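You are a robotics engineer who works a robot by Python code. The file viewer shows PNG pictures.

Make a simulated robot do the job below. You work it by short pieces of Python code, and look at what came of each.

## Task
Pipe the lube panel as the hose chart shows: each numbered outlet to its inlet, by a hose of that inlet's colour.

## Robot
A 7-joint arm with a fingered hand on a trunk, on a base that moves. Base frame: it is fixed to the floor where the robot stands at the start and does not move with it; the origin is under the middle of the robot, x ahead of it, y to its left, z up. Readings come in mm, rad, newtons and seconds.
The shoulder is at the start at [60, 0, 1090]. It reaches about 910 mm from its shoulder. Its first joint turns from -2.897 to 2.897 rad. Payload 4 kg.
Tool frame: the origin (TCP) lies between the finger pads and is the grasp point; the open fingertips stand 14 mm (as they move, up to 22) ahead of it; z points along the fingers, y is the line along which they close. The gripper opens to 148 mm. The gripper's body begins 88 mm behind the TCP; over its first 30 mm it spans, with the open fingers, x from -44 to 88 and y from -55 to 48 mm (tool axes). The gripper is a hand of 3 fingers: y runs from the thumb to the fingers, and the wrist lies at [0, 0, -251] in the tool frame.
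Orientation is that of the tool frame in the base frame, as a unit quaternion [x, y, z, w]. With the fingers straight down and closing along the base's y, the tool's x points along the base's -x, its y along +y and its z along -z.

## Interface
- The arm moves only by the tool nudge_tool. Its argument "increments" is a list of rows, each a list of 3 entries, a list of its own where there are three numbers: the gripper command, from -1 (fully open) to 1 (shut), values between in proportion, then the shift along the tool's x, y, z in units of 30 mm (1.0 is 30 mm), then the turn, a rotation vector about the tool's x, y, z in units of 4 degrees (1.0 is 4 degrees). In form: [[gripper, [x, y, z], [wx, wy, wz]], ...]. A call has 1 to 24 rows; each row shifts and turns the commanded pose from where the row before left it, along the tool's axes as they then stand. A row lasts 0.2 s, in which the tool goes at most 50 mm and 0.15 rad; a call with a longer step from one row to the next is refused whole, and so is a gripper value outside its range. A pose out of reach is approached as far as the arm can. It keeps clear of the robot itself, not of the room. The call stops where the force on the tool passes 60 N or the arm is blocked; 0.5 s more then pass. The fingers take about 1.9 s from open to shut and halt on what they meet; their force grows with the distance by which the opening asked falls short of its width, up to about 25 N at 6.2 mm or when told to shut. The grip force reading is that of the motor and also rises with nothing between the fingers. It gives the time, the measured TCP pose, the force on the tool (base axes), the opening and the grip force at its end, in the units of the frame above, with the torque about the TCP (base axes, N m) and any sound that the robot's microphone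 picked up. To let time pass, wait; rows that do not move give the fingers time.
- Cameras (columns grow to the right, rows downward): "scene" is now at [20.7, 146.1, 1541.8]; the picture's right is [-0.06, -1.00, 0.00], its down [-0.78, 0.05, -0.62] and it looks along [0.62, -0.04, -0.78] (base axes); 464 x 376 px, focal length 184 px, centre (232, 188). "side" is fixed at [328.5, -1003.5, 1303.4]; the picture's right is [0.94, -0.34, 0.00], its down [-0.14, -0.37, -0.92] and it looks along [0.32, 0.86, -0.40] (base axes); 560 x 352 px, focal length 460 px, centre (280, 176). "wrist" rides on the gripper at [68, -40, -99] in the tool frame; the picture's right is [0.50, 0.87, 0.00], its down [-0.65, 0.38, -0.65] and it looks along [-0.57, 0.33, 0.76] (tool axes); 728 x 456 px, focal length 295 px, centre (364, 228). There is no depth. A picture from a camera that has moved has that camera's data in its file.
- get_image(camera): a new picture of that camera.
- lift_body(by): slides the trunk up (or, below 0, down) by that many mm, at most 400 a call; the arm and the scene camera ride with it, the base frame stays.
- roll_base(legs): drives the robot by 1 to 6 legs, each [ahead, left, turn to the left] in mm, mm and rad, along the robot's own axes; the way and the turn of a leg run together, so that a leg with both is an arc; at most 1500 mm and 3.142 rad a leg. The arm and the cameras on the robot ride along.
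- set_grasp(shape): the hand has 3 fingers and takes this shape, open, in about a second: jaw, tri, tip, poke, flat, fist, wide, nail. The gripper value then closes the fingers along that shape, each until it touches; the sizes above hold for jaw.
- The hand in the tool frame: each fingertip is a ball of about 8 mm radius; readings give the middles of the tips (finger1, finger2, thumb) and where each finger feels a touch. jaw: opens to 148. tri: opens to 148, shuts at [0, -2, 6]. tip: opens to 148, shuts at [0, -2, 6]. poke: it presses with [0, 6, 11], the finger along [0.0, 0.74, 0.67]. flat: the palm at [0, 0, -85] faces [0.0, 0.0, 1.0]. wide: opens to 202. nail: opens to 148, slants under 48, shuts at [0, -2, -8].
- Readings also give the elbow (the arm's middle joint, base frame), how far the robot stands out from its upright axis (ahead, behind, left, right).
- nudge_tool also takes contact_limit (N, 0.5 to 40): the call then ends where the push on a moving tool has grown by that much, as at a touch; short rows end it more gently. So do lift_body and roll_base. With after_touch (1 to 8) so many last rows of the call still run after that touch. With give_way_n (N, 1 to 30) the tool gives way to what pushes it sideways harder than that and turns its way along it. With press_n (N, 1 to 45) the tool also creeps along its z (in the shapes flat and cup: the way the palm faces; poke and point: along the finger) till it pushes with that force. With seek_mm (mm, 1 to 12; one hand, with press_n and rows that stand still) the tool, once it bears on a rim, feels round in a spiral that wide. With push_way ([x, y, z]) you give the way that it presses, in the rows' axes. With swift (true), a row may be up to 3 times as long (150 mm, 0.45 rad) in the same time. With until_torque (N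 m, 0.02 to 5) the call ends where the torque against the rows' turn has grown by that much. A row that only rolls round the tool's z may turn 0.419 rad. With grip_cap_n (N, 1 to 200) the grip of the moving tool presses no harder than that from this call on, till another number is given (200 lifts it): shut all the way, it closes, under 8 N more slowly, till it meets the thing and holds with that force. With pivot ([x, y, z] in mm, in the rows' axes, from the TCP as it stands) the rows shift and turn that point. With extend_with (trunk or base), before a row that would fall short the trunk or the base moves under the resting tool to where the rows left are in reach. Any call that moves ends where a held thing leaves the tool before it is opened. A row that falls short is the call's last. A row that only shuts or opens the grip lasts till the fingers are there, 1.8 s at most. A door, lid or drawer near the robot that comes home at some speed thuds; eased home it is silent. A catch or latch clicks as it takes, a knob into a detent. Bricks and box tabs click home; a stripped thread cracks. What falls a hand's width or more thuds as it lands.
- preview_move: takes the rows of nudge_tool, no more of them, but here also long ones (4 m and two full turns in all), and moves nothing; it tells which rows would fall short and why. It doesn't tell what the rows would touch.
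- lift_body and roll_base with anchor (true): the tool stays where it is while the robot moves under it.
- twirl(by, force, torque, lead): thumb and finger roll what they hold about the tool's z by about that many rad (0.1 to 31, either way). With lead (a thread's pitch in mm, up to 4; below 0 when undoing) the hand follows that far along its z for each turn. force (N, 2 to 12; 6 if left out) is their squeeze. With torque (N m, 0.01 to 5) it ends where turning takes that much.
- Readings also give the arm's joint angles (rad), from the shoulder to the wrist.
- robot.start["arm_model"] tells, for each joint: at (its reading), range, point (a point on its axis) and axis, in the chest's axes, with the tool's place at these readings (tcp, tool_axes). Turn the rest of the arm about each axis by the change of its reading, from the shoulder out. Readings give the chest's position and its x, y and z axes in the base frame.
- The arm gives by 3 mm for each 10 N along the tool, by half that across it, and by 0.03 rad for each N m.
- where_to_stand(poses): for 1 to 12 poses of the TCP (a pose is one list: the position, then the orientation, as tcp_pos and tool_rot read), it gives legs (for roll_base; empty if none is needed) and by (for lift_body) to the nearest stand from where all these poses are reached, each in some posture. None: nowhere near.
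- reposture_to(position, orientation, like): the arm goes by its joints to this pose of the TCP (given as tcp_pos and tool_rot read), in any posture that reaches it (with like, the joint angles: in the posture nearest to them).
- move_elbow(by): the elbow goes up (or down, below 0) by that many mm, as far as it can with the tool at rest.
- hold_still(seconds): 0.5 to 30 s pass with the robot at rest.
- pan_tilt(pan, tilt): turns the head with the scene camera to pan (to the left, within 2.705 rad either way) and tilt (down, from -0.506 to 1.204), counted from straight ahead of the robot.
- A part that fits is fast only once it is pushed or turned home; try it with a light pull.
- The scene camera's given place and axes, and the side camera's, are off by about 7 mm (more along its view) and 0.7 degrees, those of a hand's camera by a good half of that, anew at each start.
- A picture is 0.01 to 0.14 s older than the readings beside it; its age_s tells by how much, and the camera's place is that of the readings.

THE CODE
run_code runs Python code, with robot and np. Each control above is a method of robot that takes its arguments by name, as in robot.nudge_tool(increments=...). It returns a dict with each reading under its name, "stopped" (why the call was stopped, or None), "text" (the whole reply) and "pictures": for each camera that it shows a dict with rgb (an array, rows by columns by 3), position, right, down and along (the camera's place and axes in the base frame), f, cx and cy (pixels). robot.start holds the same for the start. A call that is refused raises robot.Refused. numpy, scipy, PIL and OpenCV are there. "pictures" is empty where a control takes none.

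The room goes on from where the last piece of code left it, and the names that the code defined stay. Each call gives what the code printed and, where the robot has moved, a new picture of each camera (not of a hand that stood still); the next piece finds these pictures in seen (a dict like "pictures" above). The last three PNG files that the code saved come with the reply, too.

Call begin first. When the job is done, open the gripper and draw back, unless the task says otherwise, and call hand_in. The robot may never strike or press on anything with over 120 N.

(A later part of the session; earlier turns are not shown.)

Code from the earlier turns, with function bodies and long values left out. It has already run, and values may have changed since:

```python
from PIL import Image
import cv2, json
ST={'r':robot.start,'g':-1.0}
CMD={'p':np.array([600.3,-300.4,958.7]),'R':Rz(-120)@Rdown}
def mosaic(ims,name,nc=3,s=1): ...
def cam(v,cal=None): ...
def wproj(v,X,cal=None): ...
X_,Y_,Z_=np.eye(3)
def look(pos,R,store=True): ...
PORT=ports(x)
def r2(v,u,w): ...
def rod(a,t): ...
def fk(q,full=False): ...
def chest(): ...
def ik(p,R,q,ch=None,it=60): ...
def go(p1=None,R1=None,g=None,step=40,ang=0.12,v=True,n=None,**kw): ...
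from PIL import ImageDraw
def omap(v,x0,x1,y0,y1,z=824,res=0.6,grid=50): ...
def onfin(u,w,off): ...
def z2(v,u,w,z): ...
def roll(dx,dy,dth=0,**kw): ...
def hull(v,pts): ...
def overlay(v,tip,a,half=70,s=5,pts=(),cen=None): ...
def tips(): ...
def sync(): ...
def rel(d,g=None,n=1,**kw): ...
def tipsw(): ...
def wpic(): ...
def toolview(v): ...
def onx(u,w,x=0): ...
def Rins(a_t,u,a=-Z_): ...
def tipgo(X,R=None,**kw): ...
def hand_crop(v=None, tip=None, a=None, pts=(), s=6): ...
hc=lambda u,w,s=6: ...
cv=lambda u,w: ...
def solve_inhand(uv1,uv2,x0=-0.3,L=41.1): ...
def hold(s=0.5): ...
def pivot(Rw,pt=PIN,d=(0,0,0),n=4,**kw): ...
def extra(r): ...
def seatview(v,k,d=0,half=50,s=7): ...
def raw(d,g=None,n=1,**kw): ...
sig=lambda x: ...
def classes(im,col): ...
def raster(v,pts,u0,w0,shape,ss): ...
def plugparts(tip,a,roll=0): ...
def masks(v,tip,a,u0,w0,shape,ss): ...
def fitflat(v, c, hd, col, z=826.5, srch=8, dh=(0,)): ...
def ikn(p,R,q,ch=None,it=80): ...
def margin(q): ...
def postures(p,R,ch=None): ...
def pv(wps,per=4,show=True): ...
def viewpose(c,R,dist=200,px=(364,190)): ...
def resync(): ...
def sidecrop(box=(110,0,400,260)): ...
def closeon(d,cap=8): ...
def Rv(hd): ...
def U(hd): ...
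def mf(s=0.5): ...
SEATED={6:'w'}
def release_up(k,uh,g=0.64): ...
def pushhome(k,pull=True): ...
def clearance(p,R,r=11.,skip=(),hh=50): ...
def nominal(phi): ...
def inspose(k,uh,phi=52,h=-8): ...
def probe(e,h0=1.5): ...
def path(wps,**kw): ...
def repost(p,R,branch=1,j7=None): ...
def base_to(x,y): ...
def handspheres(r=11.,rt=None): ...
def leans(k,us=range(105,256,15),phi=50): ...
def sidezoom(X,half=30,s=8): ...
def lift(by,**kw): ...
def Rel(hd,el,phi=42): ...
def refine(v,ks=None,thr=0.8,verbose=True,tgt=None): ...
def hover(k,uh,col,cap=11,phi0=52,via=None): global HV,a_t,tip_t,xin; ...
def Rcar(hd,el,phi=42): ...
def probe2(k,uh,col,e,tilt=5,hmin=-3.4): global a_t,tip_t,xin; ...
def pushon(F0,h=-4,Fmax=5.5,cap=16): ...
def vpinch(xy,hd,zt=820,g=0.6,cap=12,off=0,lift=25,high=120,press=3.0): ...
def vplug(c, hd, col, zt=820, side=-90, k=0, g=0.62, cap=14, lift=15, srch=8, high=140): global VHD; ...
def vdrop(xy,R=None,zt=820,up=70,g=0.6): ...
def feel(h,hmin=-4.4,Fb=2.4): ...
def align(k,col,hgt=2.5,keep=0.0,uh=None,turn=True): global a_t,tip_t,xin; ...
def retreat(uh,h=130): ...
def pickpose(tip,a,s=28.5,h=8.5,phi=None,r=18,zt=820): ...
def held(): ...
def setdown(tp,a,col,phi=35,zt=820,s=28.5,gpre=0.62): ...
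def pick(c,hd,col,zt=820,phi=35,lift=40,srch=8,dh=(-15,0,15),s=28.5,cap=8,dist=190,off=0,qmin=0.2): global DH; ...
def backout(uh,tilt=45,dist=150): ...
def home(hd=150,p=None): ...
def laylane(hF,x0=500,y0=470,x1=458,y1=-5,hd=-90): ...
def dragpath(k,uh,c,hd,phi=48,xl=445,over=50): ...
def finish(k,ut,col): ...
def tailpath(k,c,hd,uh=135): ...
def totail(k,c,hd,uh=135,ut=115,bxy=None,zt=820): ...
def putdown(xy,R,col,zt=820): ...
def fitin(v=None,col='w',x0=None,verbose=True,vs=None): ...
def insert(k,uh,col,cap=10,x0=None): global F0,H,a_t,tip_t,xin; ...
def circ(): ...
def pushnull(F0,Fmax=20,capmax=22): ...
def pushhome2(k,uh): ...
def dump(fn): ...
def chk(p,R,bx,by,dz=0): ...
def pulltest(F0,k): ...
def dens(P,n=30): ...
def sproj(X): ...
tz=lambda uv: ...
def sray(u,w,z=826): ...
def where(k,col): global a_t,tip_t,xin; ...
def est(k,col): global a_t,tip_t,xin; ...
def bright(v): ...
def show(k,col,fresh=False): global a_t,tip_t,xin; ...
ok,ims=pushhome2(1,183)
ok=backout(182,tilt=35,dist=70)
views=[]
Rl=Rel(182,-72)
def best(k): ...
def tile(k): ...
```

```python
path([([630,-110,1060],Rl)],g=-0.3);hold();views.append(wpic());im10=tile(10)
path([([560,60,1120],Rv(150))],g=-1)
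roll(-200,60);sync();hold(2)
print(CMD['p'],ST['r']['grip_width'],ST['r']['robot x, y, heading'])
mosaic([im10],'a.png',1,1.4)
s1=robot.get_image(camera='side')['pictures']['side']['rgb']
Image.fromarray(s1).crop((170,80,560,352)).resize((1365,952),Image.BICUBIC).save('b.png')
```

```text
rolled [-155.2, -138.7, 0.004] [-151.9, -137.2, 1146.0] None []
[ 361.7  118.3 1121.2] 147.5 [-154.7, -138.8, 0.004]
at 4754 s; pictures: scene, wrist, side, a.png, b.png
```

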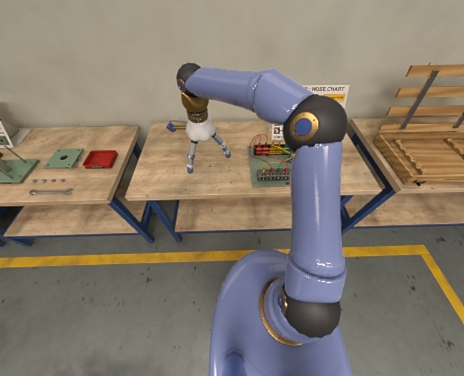

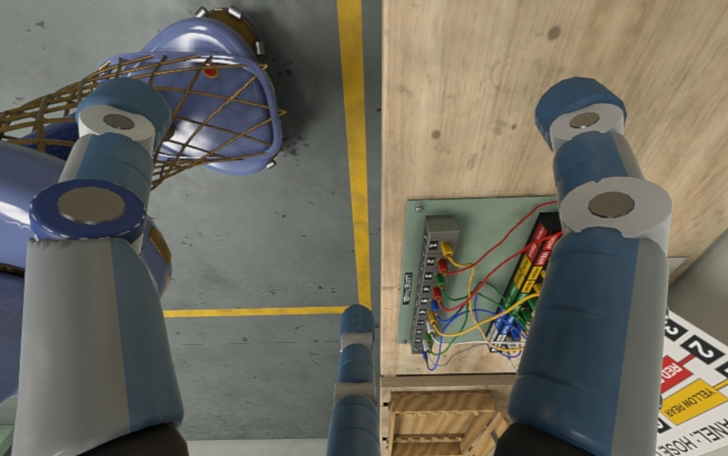

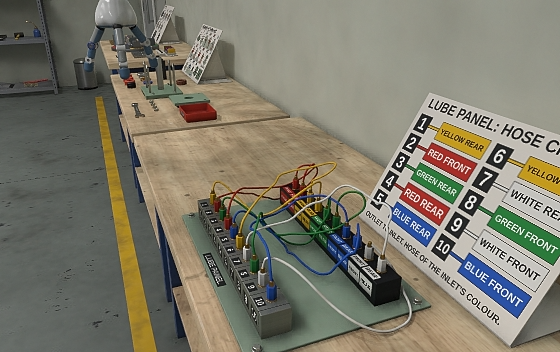

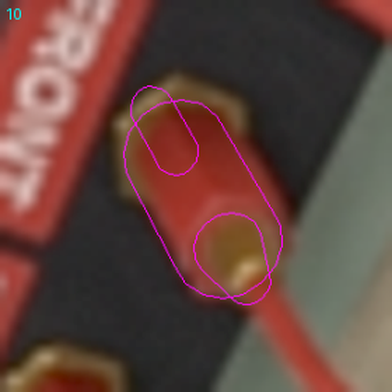

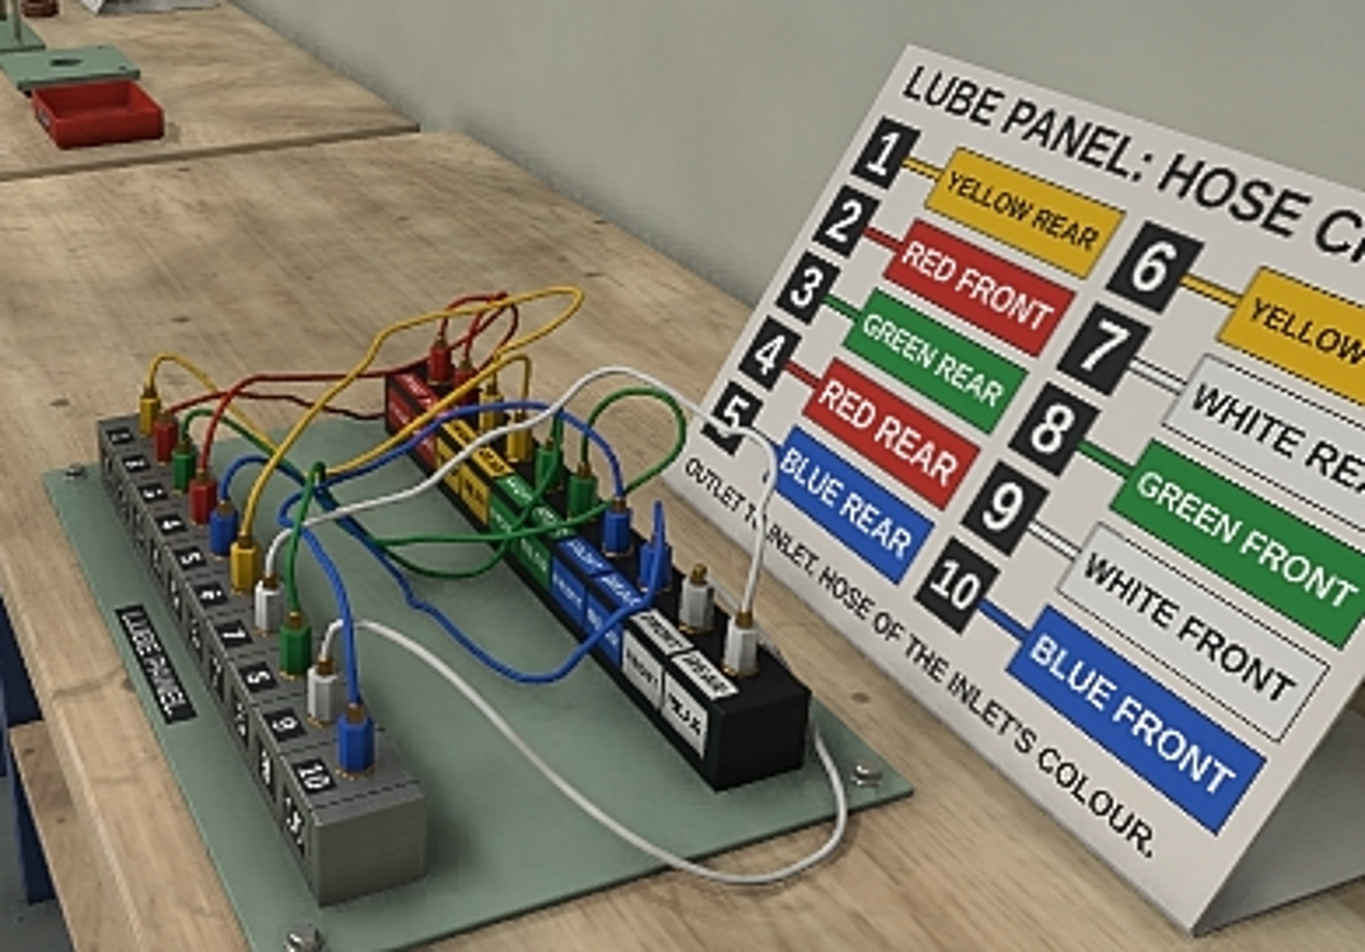

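Request:
hand_in()

```text
Handed in.
```

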